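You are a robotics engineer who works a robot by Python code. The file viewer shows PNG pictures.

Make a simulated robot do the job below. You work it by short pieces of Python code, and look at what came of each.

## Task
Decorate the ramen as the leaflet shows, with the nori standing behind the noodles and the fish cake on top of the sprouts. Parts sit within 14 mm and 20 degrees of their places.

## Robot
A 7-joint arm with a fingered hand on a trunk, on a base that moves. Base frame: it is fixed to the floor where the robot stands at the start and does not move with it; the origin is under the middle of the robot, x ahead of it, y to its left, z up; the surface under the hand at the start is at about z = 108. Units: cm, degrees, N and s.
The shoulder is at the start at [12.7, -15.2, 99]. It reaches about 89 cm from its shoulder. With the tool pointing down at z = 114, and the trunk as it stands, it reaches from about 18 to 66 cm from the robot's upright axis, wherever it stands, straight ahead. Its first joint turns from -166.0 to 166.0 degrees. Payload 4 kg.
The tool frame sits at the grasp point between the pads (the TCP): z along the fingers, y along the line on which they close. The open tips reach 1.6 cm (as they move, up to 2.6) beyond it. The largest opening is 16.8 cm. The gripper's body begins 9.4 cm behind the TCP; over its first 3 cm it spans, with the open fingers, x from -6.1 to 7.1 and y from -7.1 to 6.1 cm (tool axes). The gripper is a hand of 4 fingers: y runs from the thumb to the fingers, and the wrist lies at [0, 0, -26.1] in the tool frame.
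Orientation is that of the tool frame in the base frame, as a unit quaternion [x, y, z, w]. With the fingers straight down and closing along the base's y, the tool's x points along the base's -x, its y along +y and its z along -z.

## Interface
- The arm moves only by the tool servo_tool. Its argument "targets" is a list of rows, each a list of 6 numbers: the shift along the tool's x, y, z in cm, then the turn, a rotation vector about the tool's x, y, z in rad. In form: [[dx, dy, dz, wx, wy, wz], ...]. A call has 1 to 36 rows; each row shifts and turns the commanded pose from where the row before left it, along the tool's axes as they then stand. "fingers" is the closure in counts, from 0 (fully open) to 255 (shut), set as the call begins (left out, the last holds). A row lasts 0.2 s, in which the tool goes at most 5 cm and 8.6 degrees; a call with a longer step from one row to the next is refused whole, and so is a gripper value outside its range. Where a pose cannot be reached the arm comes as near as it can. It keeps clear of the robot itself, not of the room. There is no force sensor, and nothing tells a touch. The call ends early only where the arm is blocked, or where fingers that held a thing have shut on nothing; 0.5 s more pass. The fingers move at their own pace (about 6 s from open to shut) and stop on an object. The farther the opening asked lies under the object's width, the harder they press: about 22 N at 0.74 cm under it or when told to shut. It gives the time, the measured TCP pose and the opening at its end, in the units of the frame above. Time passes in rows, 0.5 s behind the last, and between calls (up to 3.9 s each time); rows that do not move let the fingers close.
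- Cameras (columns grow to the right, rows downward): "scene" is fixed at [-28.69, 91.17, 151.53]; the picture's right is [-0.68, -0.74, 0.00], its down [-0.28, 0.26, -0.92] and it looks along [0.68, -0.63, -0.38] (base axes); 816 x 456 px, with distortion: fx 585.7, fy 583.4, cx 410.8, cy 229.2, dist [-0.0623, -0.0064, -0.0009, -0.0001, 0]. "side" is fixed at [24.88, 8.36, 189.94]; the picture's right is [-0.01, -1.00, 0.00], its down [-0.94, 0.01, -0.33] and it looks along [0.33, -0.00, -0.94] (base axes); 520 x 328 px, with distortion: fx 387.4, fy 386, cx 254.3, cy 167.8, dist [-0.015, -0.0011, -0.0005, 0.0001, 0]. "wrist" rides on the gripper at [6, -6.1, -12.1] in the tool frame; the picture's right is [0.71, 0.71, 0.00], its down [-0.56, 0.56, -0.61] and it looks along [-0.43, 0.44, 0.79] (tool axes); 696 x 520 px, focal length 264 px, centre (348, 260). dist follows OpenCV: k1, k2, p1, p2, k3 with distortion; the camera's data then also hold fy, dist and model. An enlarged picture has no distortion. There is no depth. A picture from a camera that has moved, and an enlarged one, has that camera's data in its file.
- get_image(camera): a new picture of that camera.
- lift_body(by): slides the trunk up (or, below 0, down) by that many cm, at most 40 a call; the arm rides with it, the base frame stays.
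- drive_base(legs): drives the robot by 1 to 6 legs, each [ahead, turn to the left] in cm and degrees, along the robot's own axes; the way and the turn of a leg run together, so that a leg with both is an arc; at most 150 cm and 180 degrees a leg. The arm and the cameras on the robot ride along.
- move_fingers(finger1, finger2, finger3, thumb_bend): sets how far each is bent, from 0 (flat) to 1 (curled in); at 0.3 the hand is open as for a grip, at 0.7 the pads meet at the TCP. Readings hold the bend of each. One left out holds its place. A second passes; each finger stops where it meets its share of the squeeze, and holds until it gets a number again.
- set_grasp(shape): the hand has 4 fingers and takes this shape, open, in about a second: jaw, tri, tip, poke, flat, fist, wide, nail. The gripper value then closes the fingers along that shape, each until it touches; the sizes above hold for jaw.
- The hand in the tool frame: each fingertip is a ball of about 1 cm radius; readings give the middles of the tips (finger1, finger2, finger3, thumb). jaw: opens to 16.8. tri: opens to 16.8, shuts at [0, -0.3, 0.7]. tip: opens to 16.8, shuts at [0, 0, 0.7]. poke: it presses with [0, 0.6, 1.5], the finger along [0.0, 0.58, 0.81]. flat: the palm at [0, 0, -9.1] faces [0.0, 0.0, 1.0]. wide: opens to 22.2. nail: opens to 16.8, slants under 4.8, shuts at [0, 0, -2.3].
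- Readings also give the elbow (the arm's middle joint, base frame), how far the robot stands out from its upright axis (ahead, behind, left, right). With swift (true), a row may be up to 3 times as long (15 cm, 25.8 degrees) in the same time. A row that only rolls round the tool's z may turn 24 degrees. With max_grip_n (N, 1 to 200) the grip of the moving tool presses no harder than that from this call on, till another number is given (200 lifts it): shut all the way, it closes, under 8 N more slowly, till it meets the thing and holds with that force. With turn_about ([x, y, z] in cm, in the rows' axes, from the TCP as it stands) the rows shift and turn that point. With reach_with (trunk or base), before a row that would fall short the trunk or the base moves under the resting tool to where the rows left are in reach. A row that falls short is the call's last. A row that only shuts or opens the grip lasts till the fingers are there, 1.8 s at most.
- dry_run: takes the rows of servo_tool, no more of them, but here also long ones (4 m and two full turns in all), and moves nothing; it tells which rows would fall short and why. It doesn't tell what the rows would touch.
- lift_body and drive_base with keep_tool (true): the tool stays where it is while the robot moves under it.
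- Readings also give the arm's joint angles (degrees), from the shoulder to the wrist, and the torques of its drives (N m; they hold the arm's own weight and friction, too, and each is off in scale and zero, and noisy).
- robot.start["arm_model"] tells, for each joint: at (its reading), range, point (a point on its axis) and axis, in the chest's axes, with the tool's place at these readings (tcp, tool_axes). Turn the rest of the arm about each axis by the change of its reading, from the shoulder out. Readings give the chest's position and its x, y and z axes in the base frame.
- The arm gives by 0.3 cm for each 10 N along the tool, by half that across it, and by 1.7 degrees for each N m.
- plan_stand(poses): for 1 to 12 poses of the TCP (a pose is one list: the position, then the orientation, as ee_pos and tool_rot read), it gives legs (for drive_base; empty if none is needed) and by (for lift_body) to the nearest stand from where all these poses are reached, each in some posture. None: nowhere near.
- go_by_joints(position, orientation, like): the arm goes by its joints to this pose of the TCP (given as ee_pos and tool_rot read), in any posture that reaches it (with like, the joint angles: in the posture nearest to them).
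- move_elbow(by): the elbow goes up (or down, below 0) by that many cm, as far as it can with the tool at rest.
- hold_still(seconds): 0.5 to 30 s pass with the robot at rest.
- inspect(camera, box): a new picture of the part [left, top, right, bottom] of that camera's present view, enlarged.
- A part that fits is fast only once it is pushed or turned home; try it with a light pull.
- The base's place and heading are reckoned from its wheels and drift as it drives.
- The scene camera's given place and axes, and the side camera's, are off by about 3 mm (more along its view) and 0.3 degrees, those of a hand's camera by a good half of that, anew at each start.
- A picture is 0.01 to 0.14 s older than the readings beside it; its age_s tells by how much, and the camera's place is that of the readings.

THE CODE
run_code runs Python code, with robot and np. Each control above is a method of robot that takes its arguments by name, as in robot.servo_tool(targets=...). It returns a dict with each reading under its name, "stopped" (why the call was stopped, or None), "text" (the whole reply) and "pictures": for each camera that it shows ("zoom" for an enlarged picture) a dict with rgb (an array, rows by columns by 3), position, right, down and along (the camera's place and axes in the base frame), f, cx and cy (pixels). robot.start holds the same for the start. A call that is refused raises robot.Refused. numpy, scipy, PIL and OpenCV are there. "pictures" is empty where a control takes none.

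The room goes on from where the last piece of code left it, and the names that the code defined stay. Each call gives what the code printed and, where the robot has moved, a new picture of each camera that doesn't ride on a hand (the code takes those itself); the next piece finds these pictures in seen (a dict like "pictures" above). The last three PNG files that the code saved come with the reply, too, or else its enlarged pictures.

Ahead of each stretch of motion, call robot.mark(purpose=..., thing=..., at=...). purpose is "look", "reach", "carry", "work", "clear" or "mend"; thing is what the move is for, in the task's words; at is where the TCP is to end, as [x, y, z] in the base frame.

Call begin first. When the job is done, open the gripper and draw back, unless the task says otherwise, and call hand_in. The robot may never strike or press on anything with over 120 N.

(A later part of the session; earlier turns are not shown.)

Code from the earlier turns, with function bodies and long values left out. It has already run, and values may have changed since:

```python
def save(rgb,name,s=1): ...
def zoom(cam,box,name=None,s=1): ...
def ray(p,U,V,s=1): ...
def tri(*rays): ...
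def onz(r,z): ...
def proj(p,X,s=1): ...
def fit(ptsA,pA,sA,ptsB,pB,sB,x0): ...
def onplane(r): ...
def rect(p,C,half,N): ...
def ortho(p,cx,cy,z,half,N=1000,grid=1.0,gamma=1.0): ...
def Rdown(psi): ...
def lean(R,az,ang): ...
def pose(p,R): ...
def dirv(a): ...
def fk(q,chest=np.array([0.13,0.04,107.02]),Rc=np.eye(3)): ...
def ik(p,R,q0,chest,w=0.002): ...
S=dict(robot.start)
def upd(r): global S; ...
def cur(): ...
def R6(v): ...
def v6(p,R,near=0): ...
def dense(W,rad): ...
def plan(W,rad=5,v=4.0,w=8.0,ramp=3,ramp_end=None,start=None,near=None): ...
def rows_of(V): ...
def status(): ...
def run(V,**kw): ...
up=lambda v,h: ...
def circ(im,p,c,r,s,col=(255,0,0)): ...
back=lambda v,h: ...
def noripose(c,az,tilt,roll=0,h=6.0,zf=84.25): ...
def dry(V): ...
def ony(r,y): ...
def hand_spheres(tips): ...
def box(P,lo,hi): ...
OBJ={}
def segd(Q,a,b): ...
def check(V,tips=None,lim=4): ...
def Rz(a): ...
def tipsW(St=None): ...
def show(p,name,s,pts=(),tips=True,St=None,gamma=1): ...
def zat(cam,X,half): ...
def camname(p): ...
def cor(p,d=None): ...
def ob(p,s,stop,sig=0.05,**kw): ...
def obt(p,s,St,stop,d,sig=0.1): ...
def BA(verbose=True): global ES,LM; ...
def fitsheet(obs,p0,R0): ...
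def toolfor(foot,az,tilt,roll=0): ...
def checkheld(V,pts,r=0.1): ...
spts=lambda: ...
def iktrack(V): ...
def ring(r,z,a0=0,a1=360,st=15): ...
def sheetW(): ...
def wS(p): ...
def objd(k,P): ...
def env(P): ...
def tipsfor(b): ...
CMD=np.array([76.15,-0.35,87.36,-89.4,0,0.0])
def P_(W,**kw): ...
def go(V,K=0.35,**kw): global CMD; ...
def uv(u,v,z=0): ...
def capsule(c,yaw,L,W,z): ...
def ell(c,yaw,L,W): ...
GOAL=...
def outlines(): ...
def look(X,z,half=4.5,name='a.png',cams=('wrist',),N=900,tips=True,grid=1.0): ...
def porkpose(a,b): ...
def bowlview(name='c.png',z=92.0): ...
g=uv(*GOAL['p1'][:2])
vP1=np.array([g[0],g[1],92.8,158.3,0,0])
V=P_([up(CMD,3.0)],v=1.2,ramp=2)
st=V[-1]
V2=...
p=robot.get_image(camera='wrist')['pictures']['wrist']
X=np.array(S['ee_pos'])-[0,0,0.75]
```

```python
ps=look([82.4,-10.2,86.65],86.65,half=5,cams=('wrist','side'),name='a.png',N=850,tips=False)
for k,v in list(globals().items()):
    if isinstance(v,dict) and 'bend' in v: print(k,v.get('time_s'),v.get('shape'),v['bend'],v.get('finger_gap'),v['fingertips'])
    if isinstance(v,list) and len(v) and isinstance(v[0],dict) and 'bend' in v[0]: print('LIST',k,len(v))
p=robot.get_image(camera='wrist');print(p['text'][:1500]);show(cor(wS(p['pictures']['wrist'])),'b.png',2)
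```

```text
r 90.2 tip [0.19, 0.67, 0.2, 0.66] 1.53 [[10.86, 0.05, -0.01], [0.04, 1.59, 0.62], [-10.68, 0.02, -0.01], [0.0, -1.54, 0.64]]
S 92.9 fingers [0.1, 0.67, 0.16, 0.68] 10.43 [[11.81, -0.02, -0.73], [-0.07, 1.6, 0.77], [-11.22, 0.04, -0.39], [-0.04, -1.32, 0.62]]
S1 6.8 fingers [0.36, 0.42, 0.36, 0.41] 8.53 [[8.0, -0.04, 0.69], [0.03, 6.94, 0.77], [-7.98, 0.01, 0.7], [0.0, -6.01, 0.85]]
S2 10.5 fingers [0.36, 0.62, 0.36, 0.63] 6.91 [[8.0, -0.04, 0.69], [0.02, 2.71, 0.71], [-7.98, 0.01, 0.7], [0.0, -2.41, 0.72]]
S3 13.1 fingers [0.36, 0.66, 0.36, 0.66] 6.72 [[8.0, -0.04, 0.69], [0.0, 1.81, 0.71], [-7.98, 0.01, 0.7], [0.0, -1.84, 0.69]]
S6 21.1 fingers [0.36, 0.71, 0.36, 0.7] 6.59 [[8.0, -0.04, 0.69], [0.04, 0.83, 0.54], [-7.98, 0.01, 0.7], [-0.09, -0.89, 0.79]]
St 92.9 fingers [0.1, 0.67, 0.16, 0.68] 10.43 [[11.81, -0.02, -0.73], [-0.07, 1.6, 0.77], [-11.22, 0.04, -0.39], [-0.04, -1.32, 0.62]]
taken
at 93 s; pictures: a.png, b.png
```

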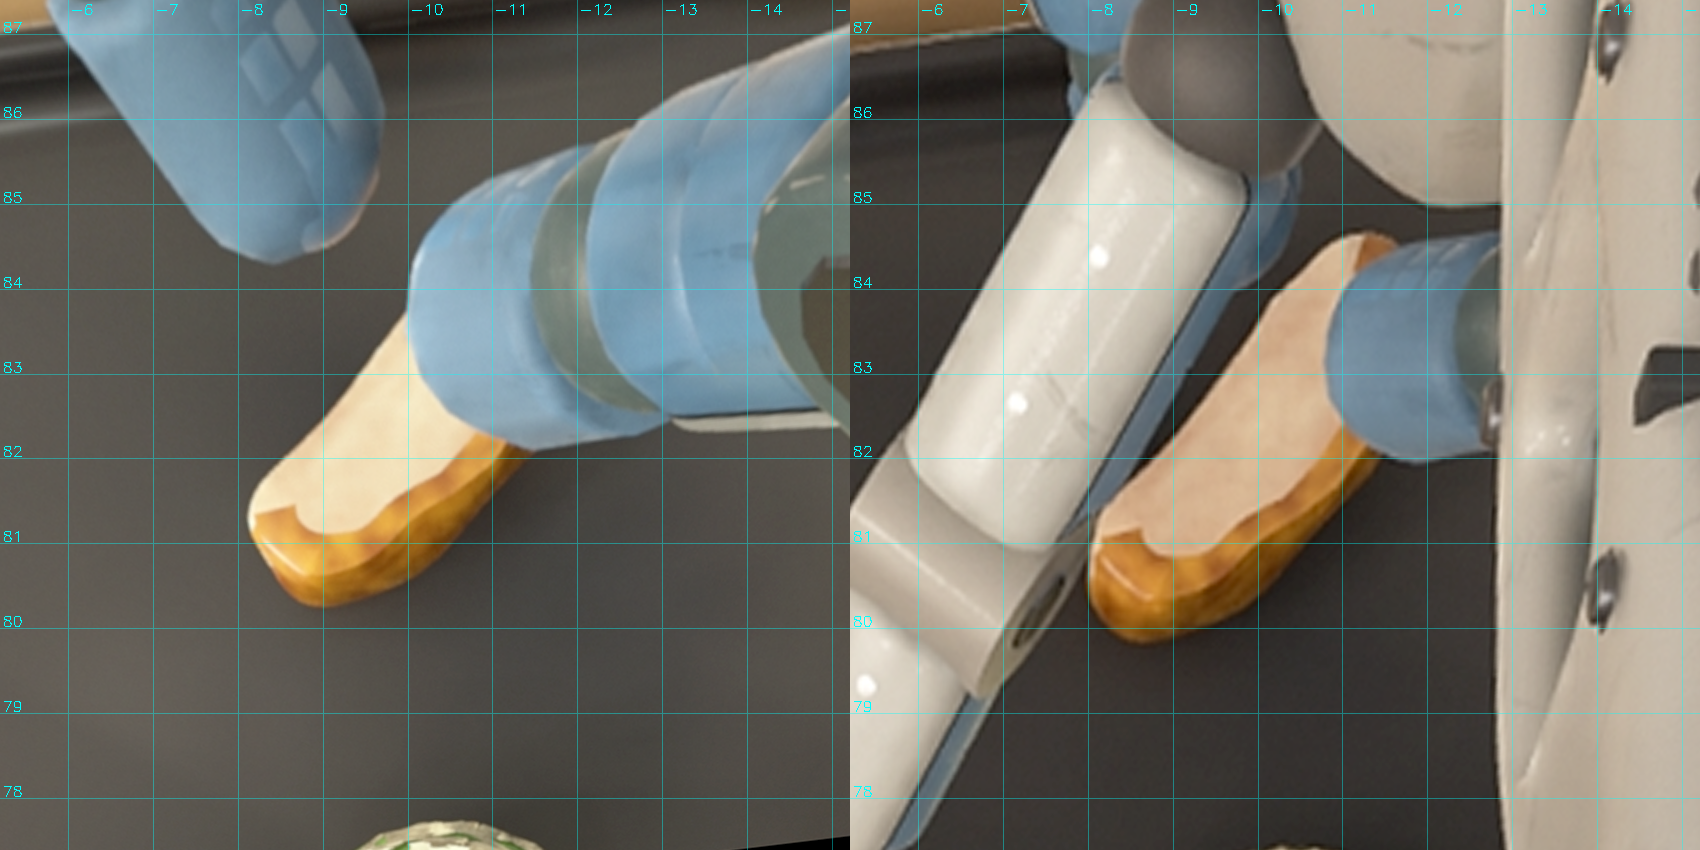

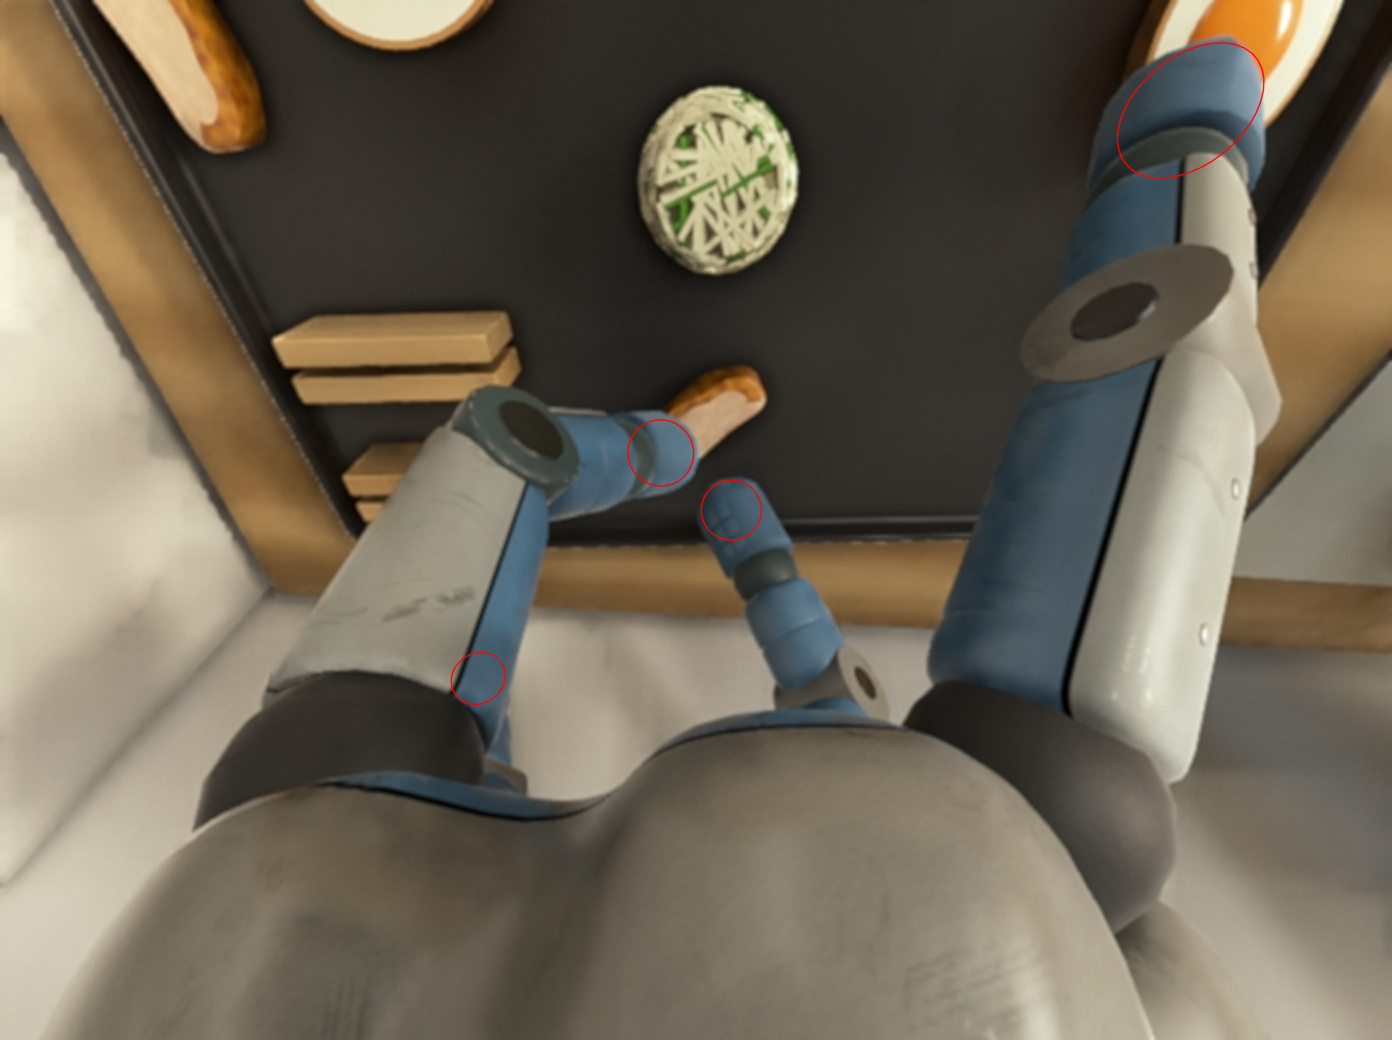

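```python
gB=np.array([82.44,-10.25,87.34,51.0,0,0])
robot.mark(purpose='mend',thing='pork slice',at=[float(x) for x in gB[:3]])
CMD=np.array([82.46,-10.2,90.36,51.6,0,-0.02])
V=P_([gB],v=0.8,ramp=3,ramp_end=2);print(len(V)-1);check(V,tips=tipsfor([0,.633,0,.633]))
go(V,fingers=209)
ps=look([82.4,-10.2,86.65],86.65,half=5,cams=('wrist','side'),name='a.png',N=850)
```

```text
7
clear: {'back': (0.41, 0, 22), 'table': (0.12, 7, 11), 'holdN': (2.06, 7, 36), 'holdF': (3.9, 6, 34), 'eL': (0.84, 7, 0), 'spr': (2.61, 7, 35)} rows 7
t 94.9 pose [ 82.34 -10.27  87.34  51.21   0.     0.  ] gap 3.04 tip bend [0.04, 0.63, 0.05, 0.63] stopped None
  q [31.0, -29.0, 59.6, 51.0, -0.2, 69.4, -53.0] tips [[12.4, 0.06, -1.27], [-0.06, 2.37, 0.73], [-12.4, -0.06, -1.28], [-0.05, -2.44, 0.75]] chest [9.7, 0.02, 110.01] base [9.8, 0.2, -0.2]
  resid [-0.1  -0.02  0.    0.21  0.    0.  ] torques [-0.79, 0.31, -17.09, -6.91, -0.09, 0.2, 0.0]
at 95 s; pictures: scene, side, a.png
```

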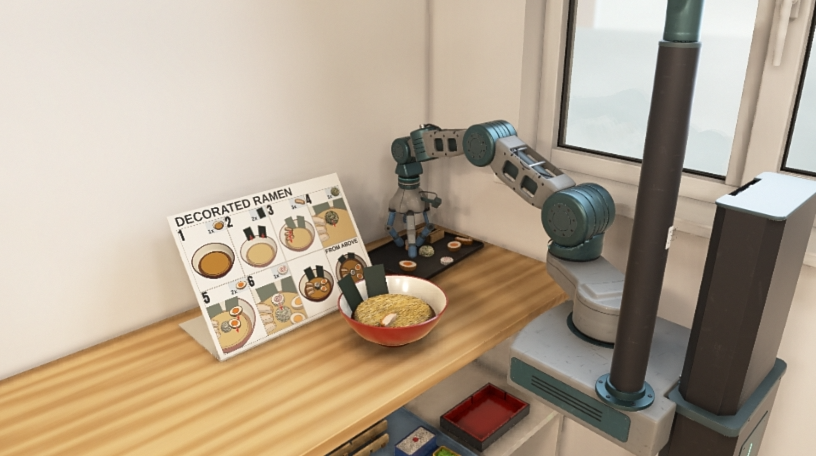

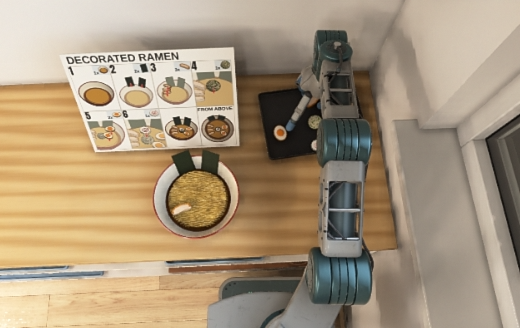

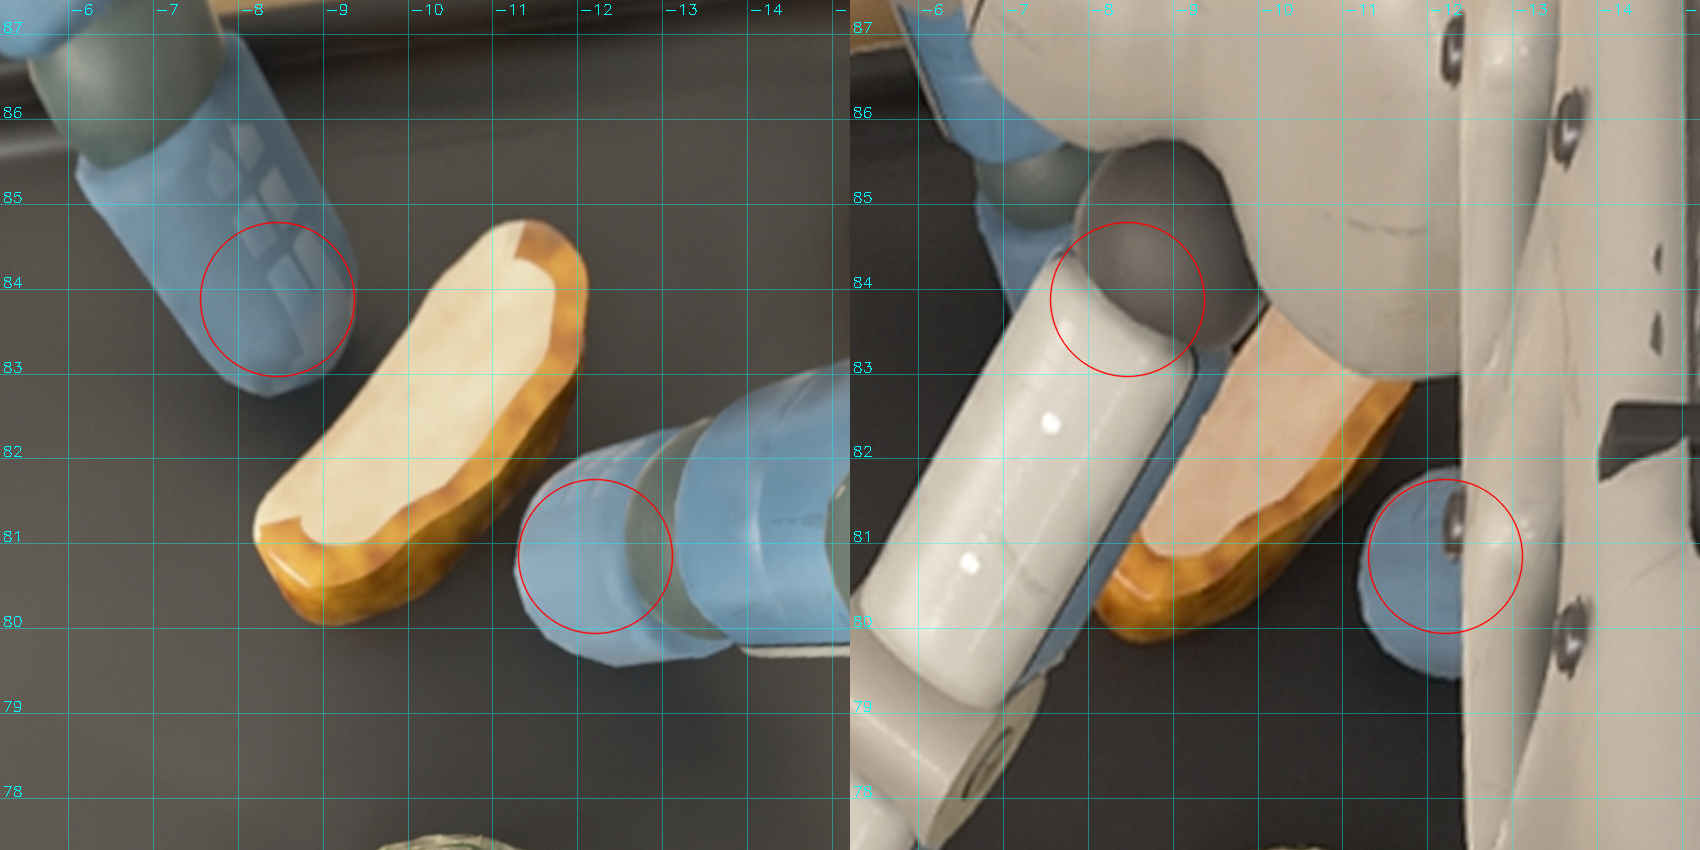

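```python
upd(robot.servo_tool(targets=[[0,0,0,0,0,0]],fingers=235,max_grip_n=200));status();print(S['joint torques'])
ps=look([82.4,-10.2,86.65],86.65,half=5,cams=('wrist','side'),name='a.png',N=850)
```

```text
t 96.0 pose [ 82.34 -10.26  87.33  51.21   0.07  -0.15] gap 1.78 tip bend [0.13, 0.67, 0.13, 0.66] stopped None
  q [30.9, -29.0, 59.6, 50.9, -0.2, 69.5, -53.0] tips [[11.48, 0.01, -0.55], [0.03, 1.65, 0.57], [-11.41, -0.04, -0.53], [-0.07, -1.63, 0.54]] chest [9.7, 0.02, 110.0] base [9.8, 0.2, -0.2]
[-0.38, 0.0, -17.57, -6.94, 0.05, 0.1, 0.02]
at 96 s; pictures: scene, side, a.png
```

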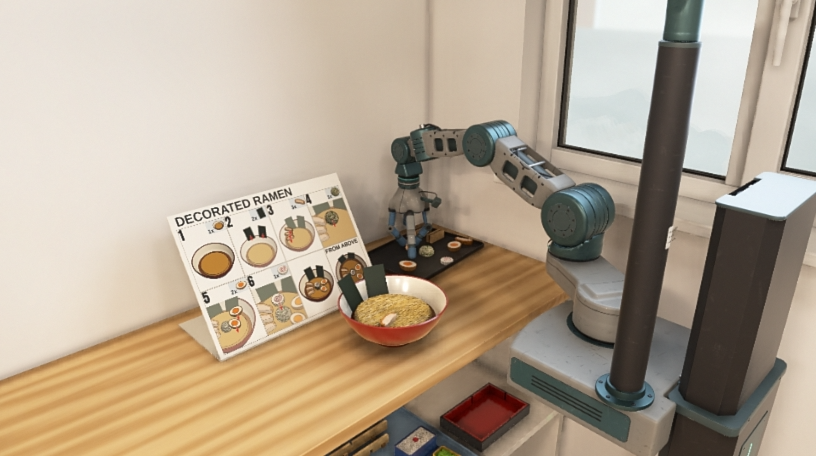

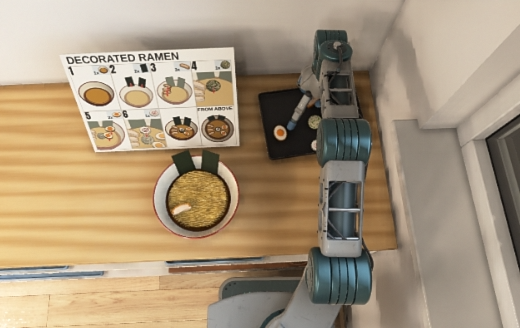

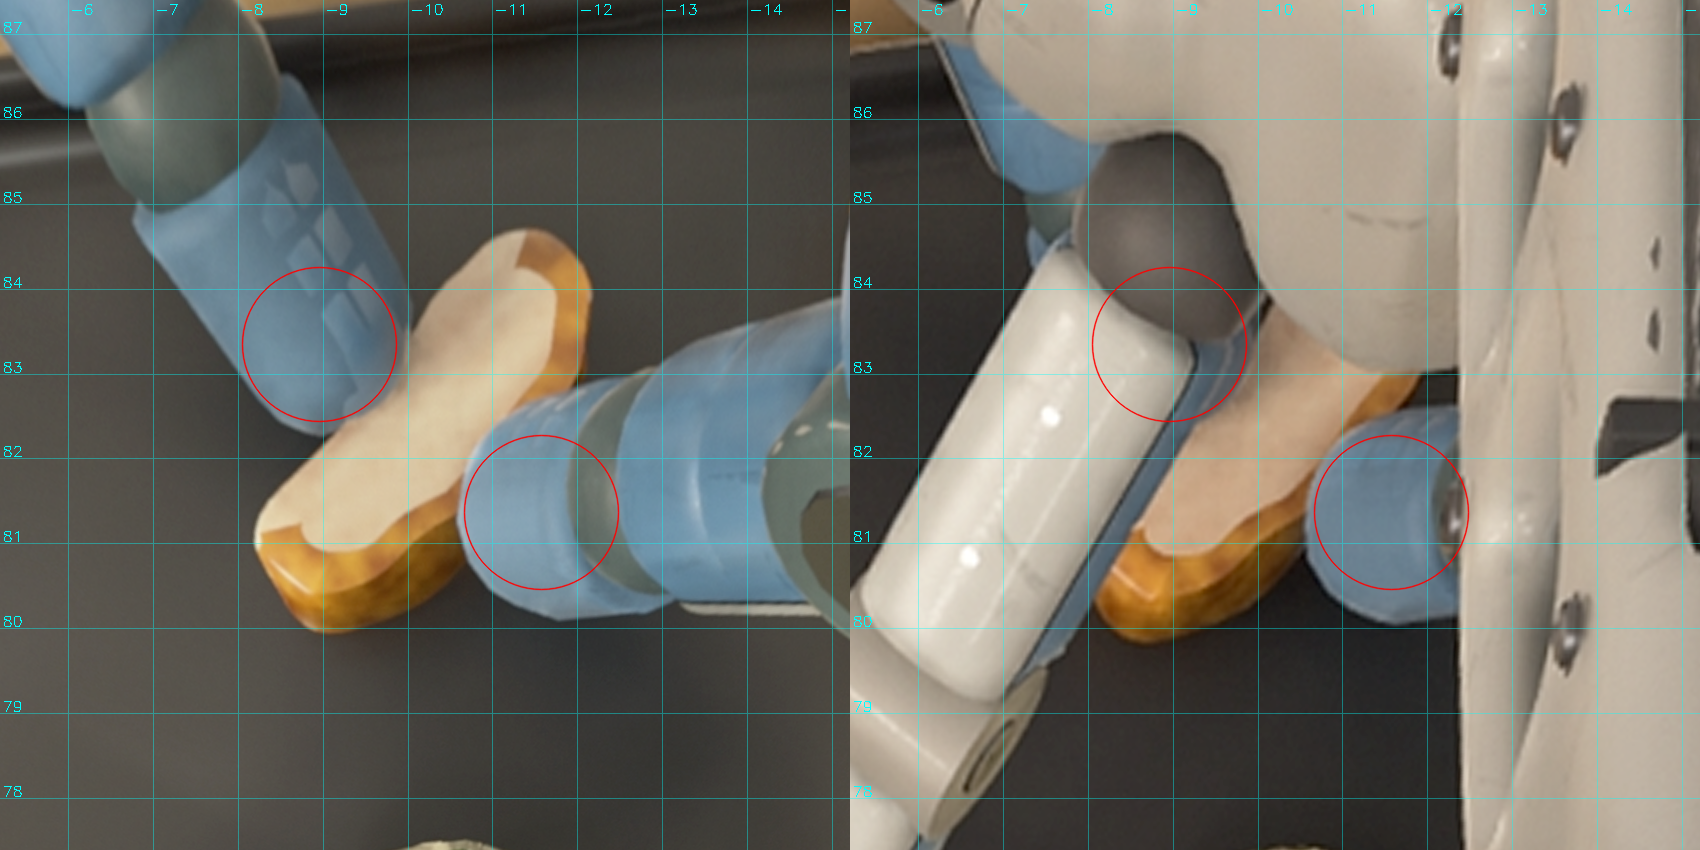

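```python
robot.mark(purpose='carry',thing='pork slice',at=[float(x) for x in vP1[:3]])
V=P_([up(CMD,2.4)],v=1.0,ramp=2);go(V)
X=np.array(S['ee_pos'])-[0,0,0.7]
ps=look(X,X[2],half=5,cams=('wrist','side'),name='a.png',N=850)
```

```text
t 97.4 pose [ 82.35 -10.23  89.79  51.36   0.07  -0.15] gap 1.77 tip bend [0.26, 0.67, 0.27, 0.66] stopped None
  q [30.3, -28.2, 57.4, 50.2, -0.2, 72.5, -53.2] tips [[9.89, 0.04, 0.39], [0.03, 1.65, 0.57], [-9.68, -0.06, 0.44], [0.0, -1.56, 0.47]] chest [9.7, 0.02, 110.0] base [9.8, 0.2, -0.2]
  resid [-0.06  0.03  0.05  0.28  0.07 -0.15] torques [-0.21, 0.07, -17.4, -7.07, 0.13, 0.18, -0.01]
at 97 s; pictures: scene, side, a.png
```

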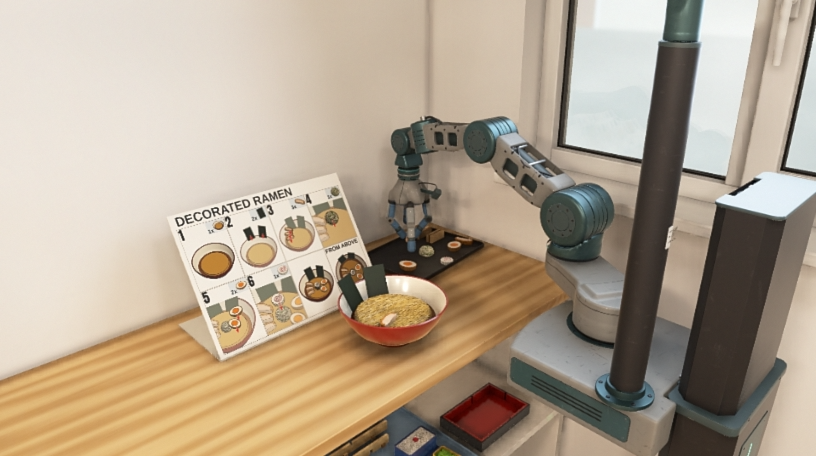

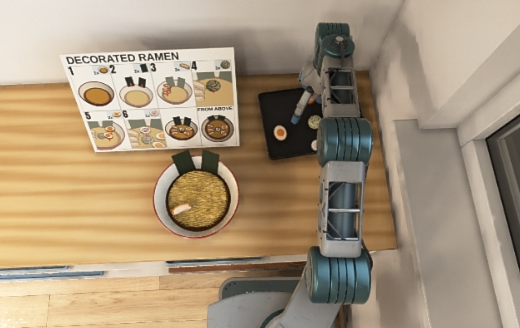

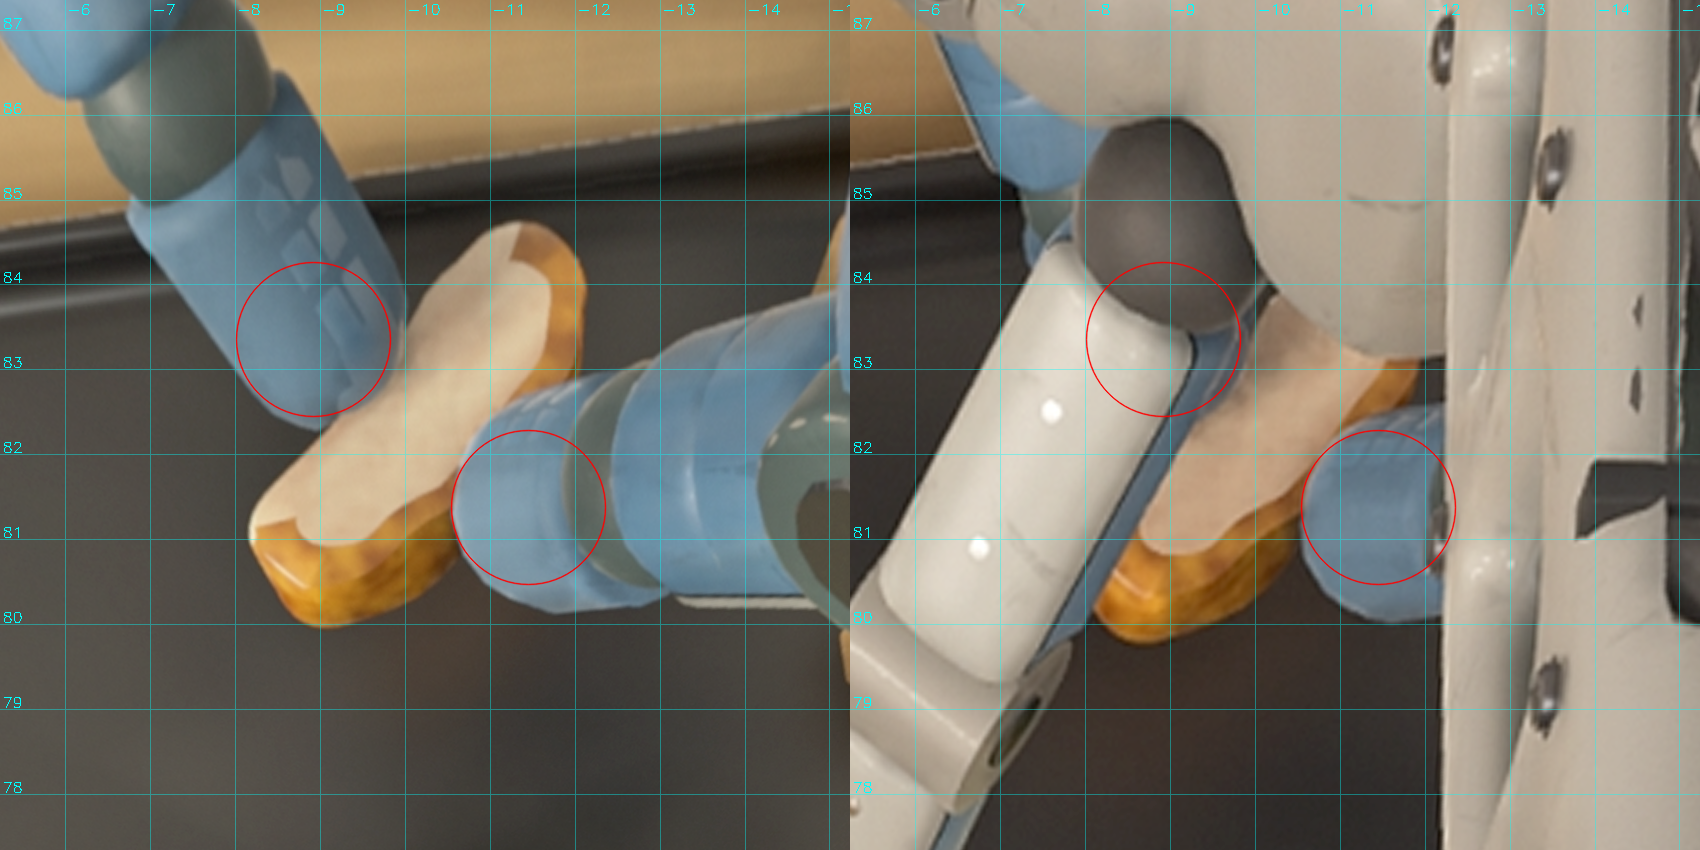

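```python
vP1=np.array([g[0],g[1],92.72,162.0,0,0])
V2=P_([np.array([76,-6,95,70,0,0]),np.array([61,4,100.3,112,0,0]),np.array([52.5,20,100.3,152,0,0]),up(vP1,6.5),up(vP1,2.8)],w=8.0,v=3.6,rad=5)
check(V2);check(vP1)
go(V2)
X=np.array(S['ee_pos'])-[0,0,0.7]
ps=look(X,X[2],half=6,cams=('wrist','side'),name='a.png',N=850)
p=robot.get_image(camera='wrist')['pictures']['wrist'];show(cor(wS(p)),'b.png',2)
```

```text
clear: {'back': (2.78, 0, 22), 'table': (2.67, 0, 11), 'bowl': (3.29, 19, 22), 'noodles': (3.08, 19, 11), 'holdN': (3.78, 0, 34), 'holdF': (2.92, 1, 22), 'eL': (2.83, 1, 0), 'spr': (2.99, 2, 33), 'nL': (2.47, 19, 38), 'nR': (2.64, 13, 22), 'p3': (3.65, 19, 11)} rows 19
clear: {'bowl': (1.77, 0, 38), 'noodles': (0.28, 0, 11), 'nL': (0.97, 0, 38), 'nR': (3.66, 0, 38), 'p3': (1.97, 0, 13)} rows 0
t 101.6 pose [ 54.5   27.46  95.38 161.61   0.12   0.23] gap 1.77 tip bend [0.26, 0.67, 0.27, 0.66] stopped None
  q [28.5, -84.1, 28.9, 87.7, 0.0, 63.5, -106.1] tips [[9.89, 0.04, 0.39], [0.03, 1.65, 0.57], [-9.68, -0.06, 0.44], [0.0, -1.56, 0.47]] chest [9.68, 0.03, 110.01] base [9.8, 0.2, -0.2]
  resid [ 0.16  0.04 -0.14 -0.39  0.12  0.23] torques [-0.15, -0.07, -13.26, -6.62, 0.15, -0.03, 0.02]
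at 102 s; pictures: scene, side, a.png, b.png
```

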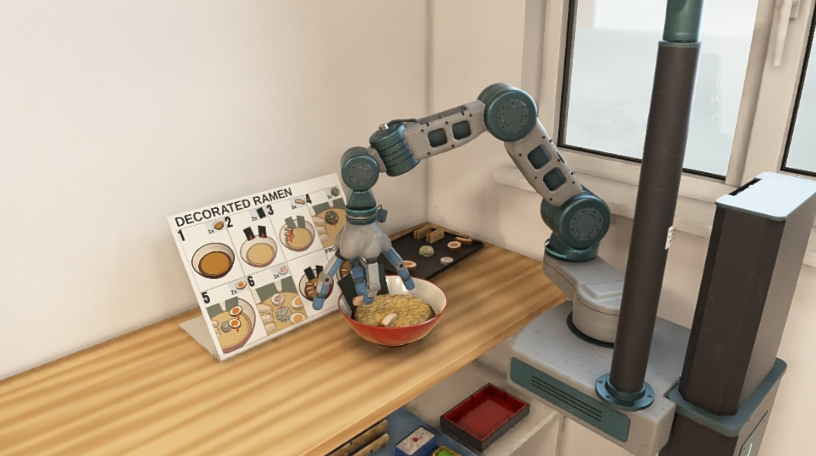

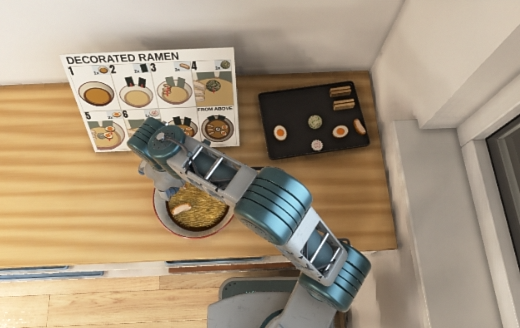

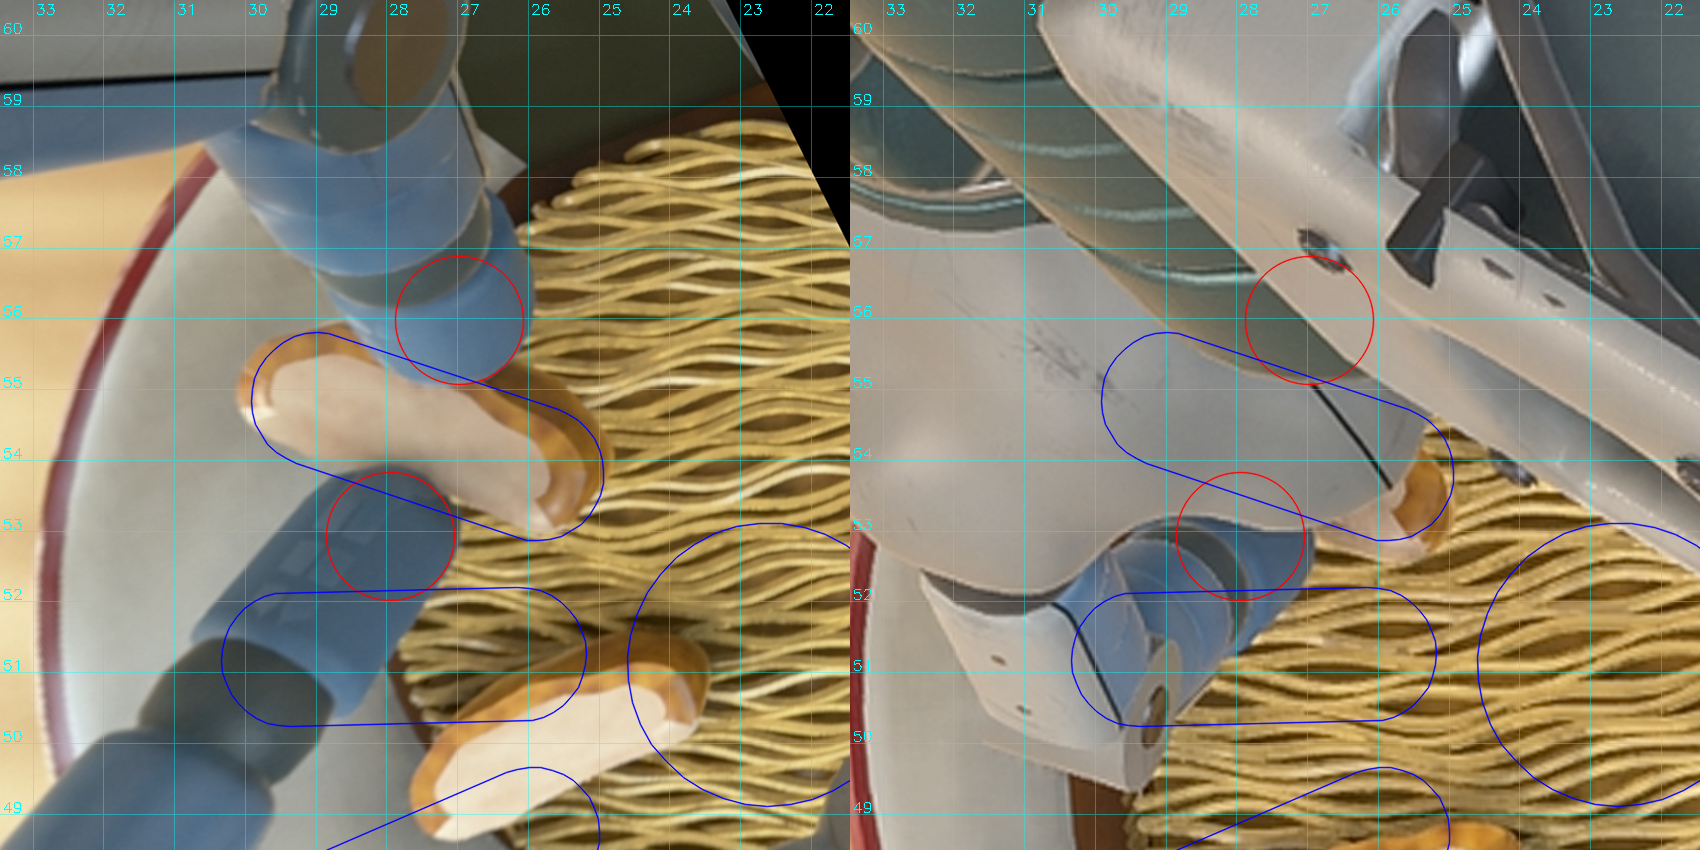

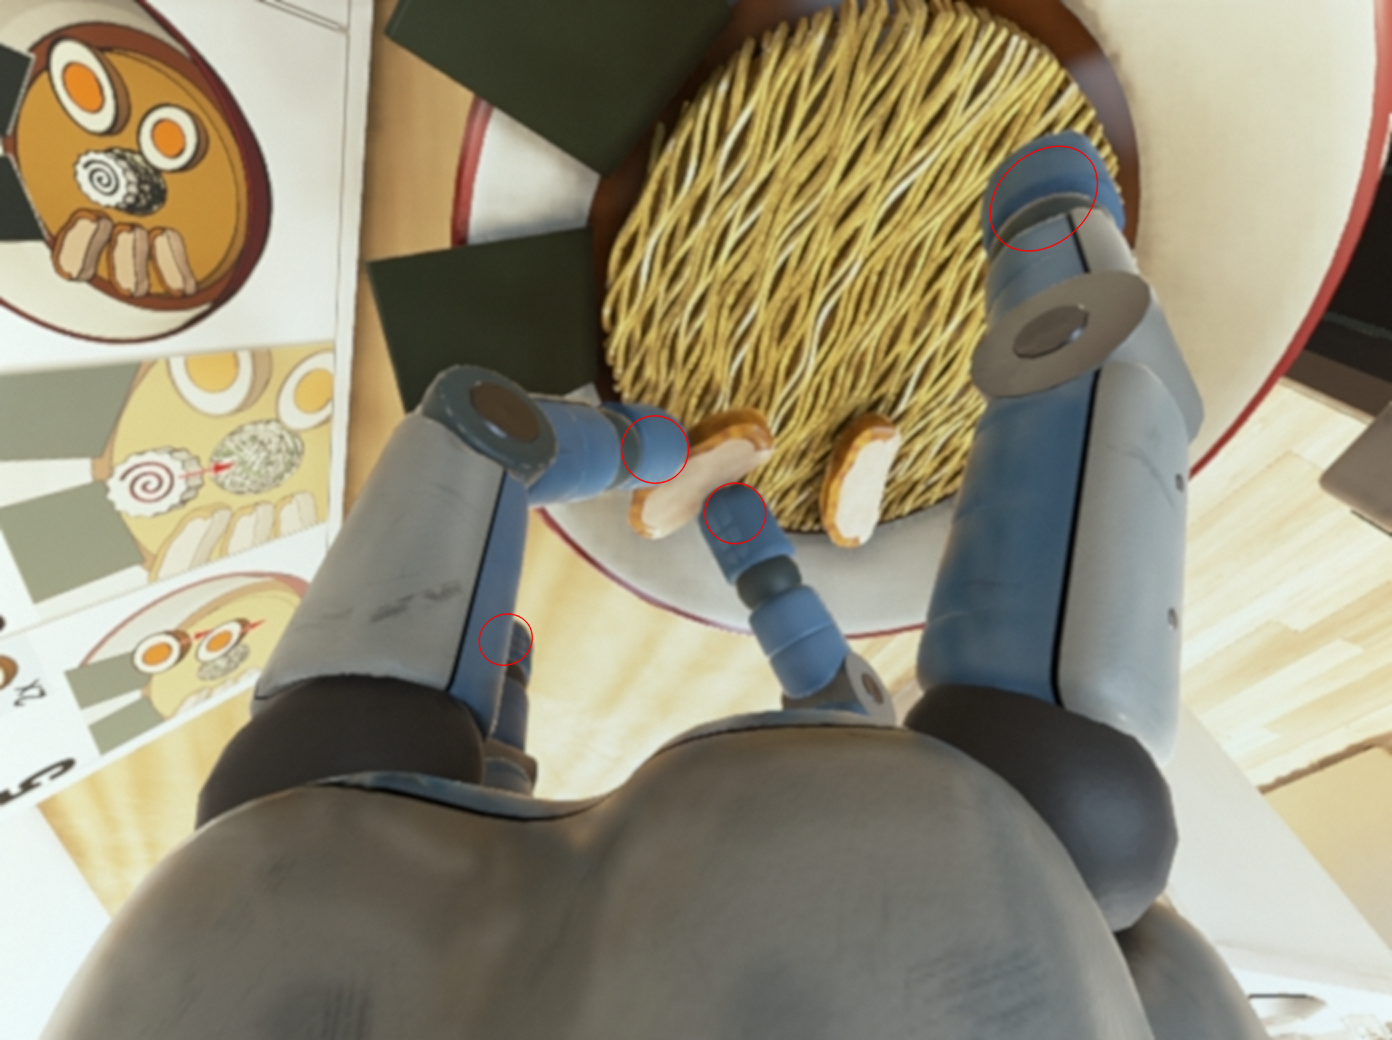

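```python
vP1=np.array([g[0]-0.15,g[1]-0.2,92.70,161.7,0,0])
V=P_([vP1],v=0.9,ramp=2,ramp_end=3);check(V);go(V)
X=np.array(S['ee_pos'])-[0,0,0.7]
ps=look(X,X[2],half=6,cams=('wrist','side'),name='a.png',N=850)
p=zat('scene',[56,26,95],9);show(cor(p),'b.png',1.5)
```

```text
clear: {'bowl': (1.89, 6, 38), 'noodles': (0.26, 6, 11), 'nL': (1.17, 6, 38), 'nR': (3.54, 6, 38), 'p3': (1.8, 6, 13)} rows 6
t 102.9 pose [ 54.33  27.33  92.82 161.61  -0.07   0.09] gap 1.77 tip bend [0.26, 0.67, 0.27, 0.66] stopped None
  q [29.4, -85.1, 30.9, 90.2, 0.0, 59.0, -106.0] tips [[9.89, 0.04, 0.39], [0.03, 1.65, 0.57], [-9.68, -0.06, 0.44], [0.0, -1.56, 0.47]] chest [9.68, 0.02, 110.01] base [9.8, 0.2, -0.2]
  resid [ 0.14  0.11  0.12 -0.09 -0.07  0.09] torques [-1.12, 0.19, -12.07, -6.09, -0.1, 0.05, 0.02]
at 103 s; pictures: scene, side, a.png, b.png
```

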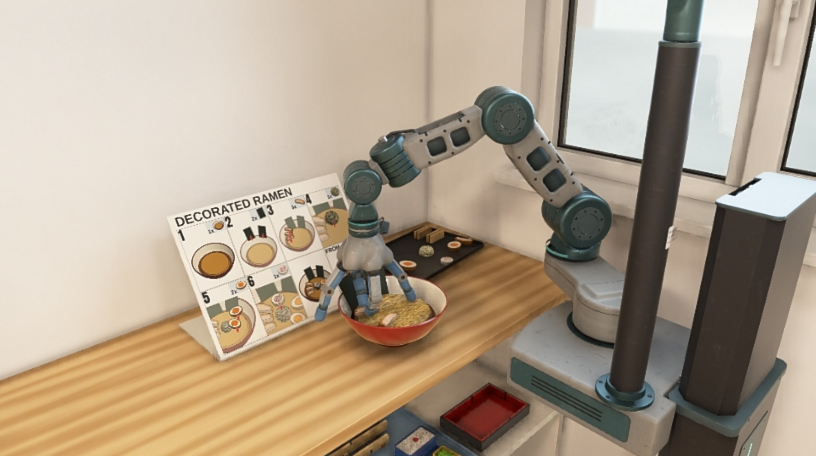

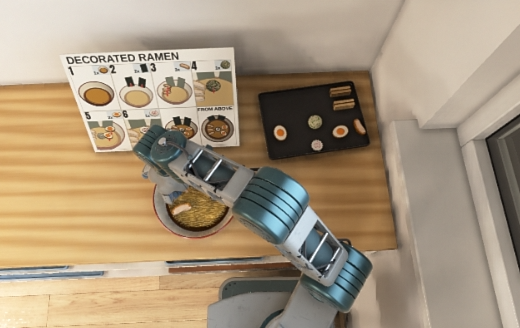

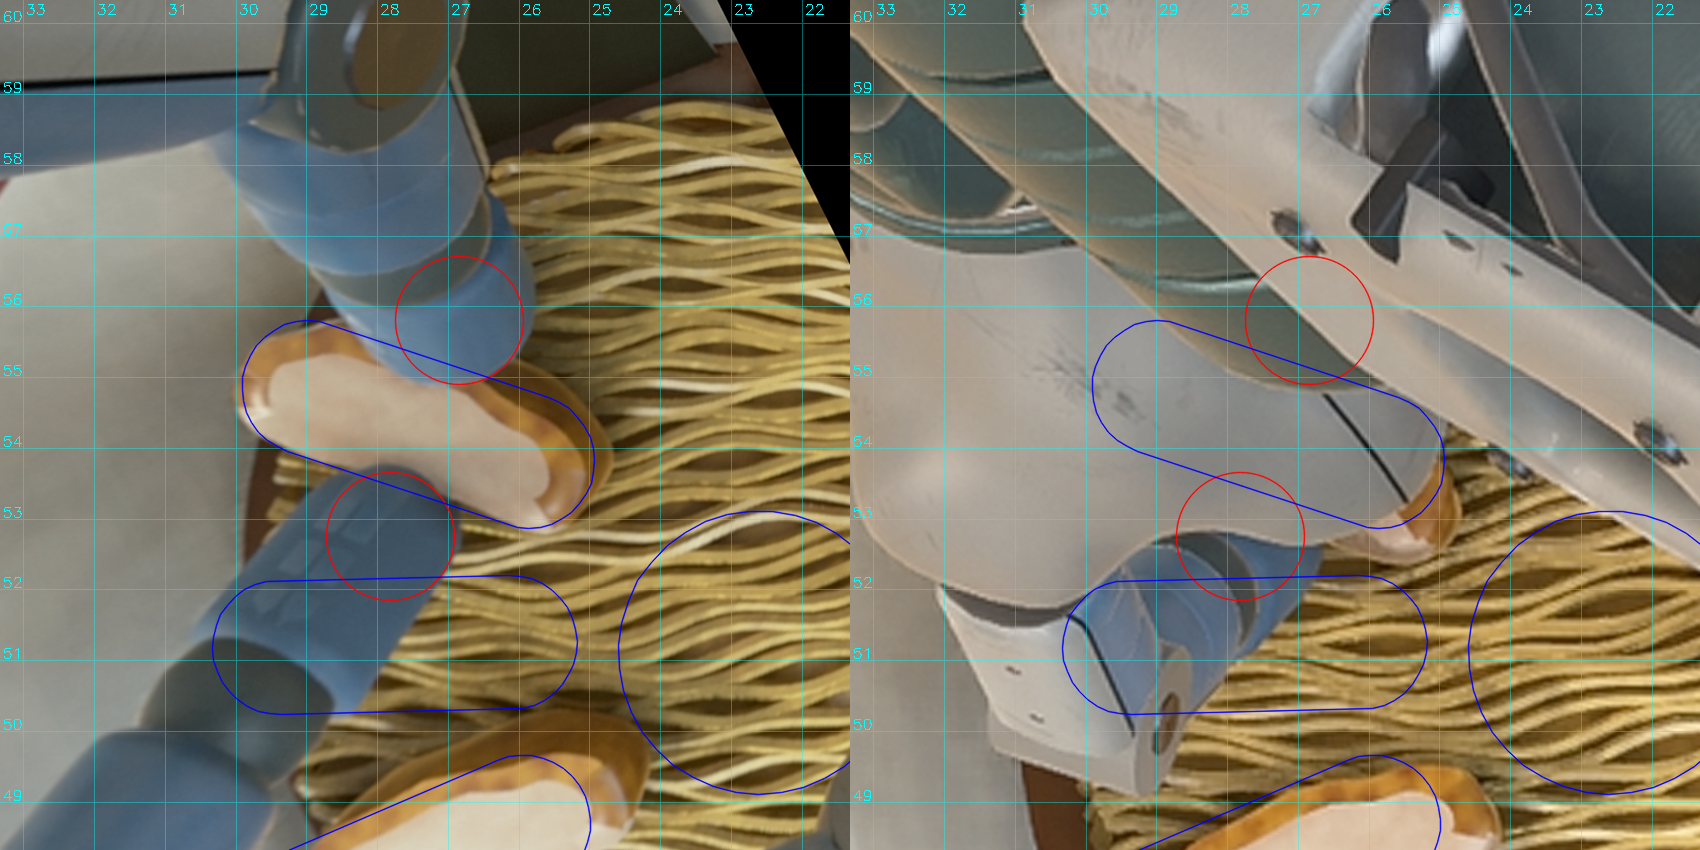

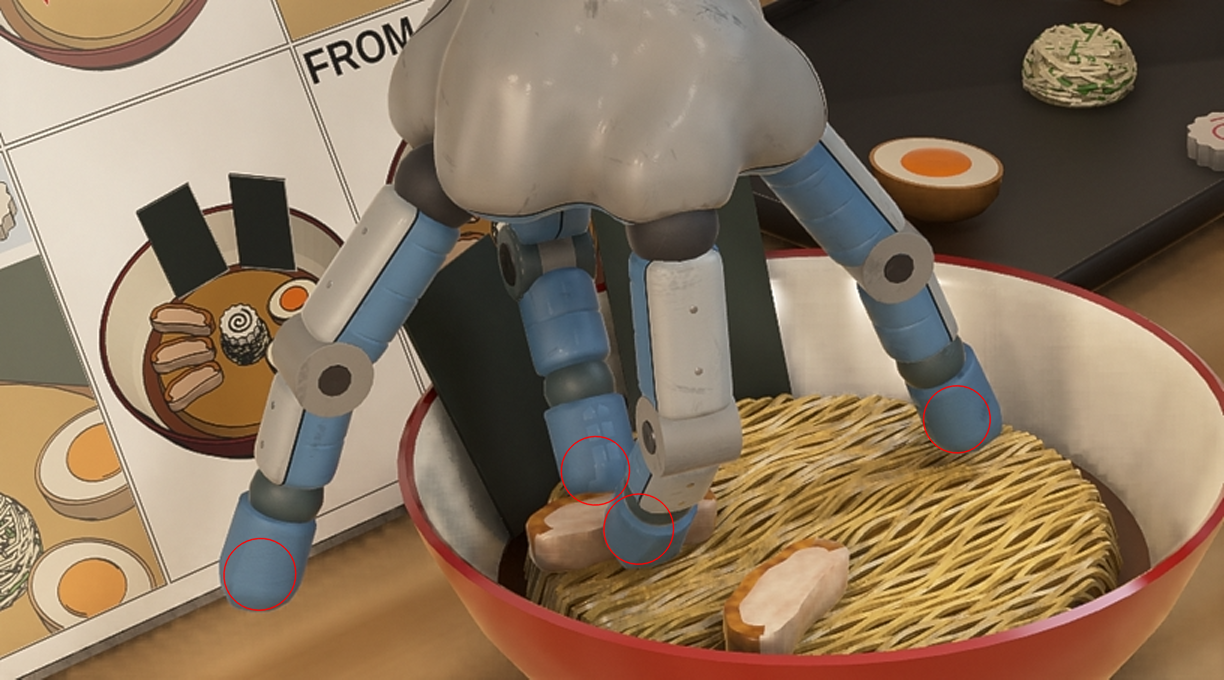

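```python
p=cor(zat('side',[76,-12,86.6],17));save(ortho(p,76,-13,86.6,18,1440,gamma=0.7,grid=2),'a.png')
p=cor(zat('side',[73.5,-22,86.6],8));save(ortho(p,73.5,-22,86.65,7,1260,gamma=0.6,grid=1),'b.png')
p=zat('scene',[72.5,-17,86.6],11);show(cor(p),'c.png',1.8,gamma=0.7)
```

```text
at 103 s; pictures: a.png, b.png, c.png
```

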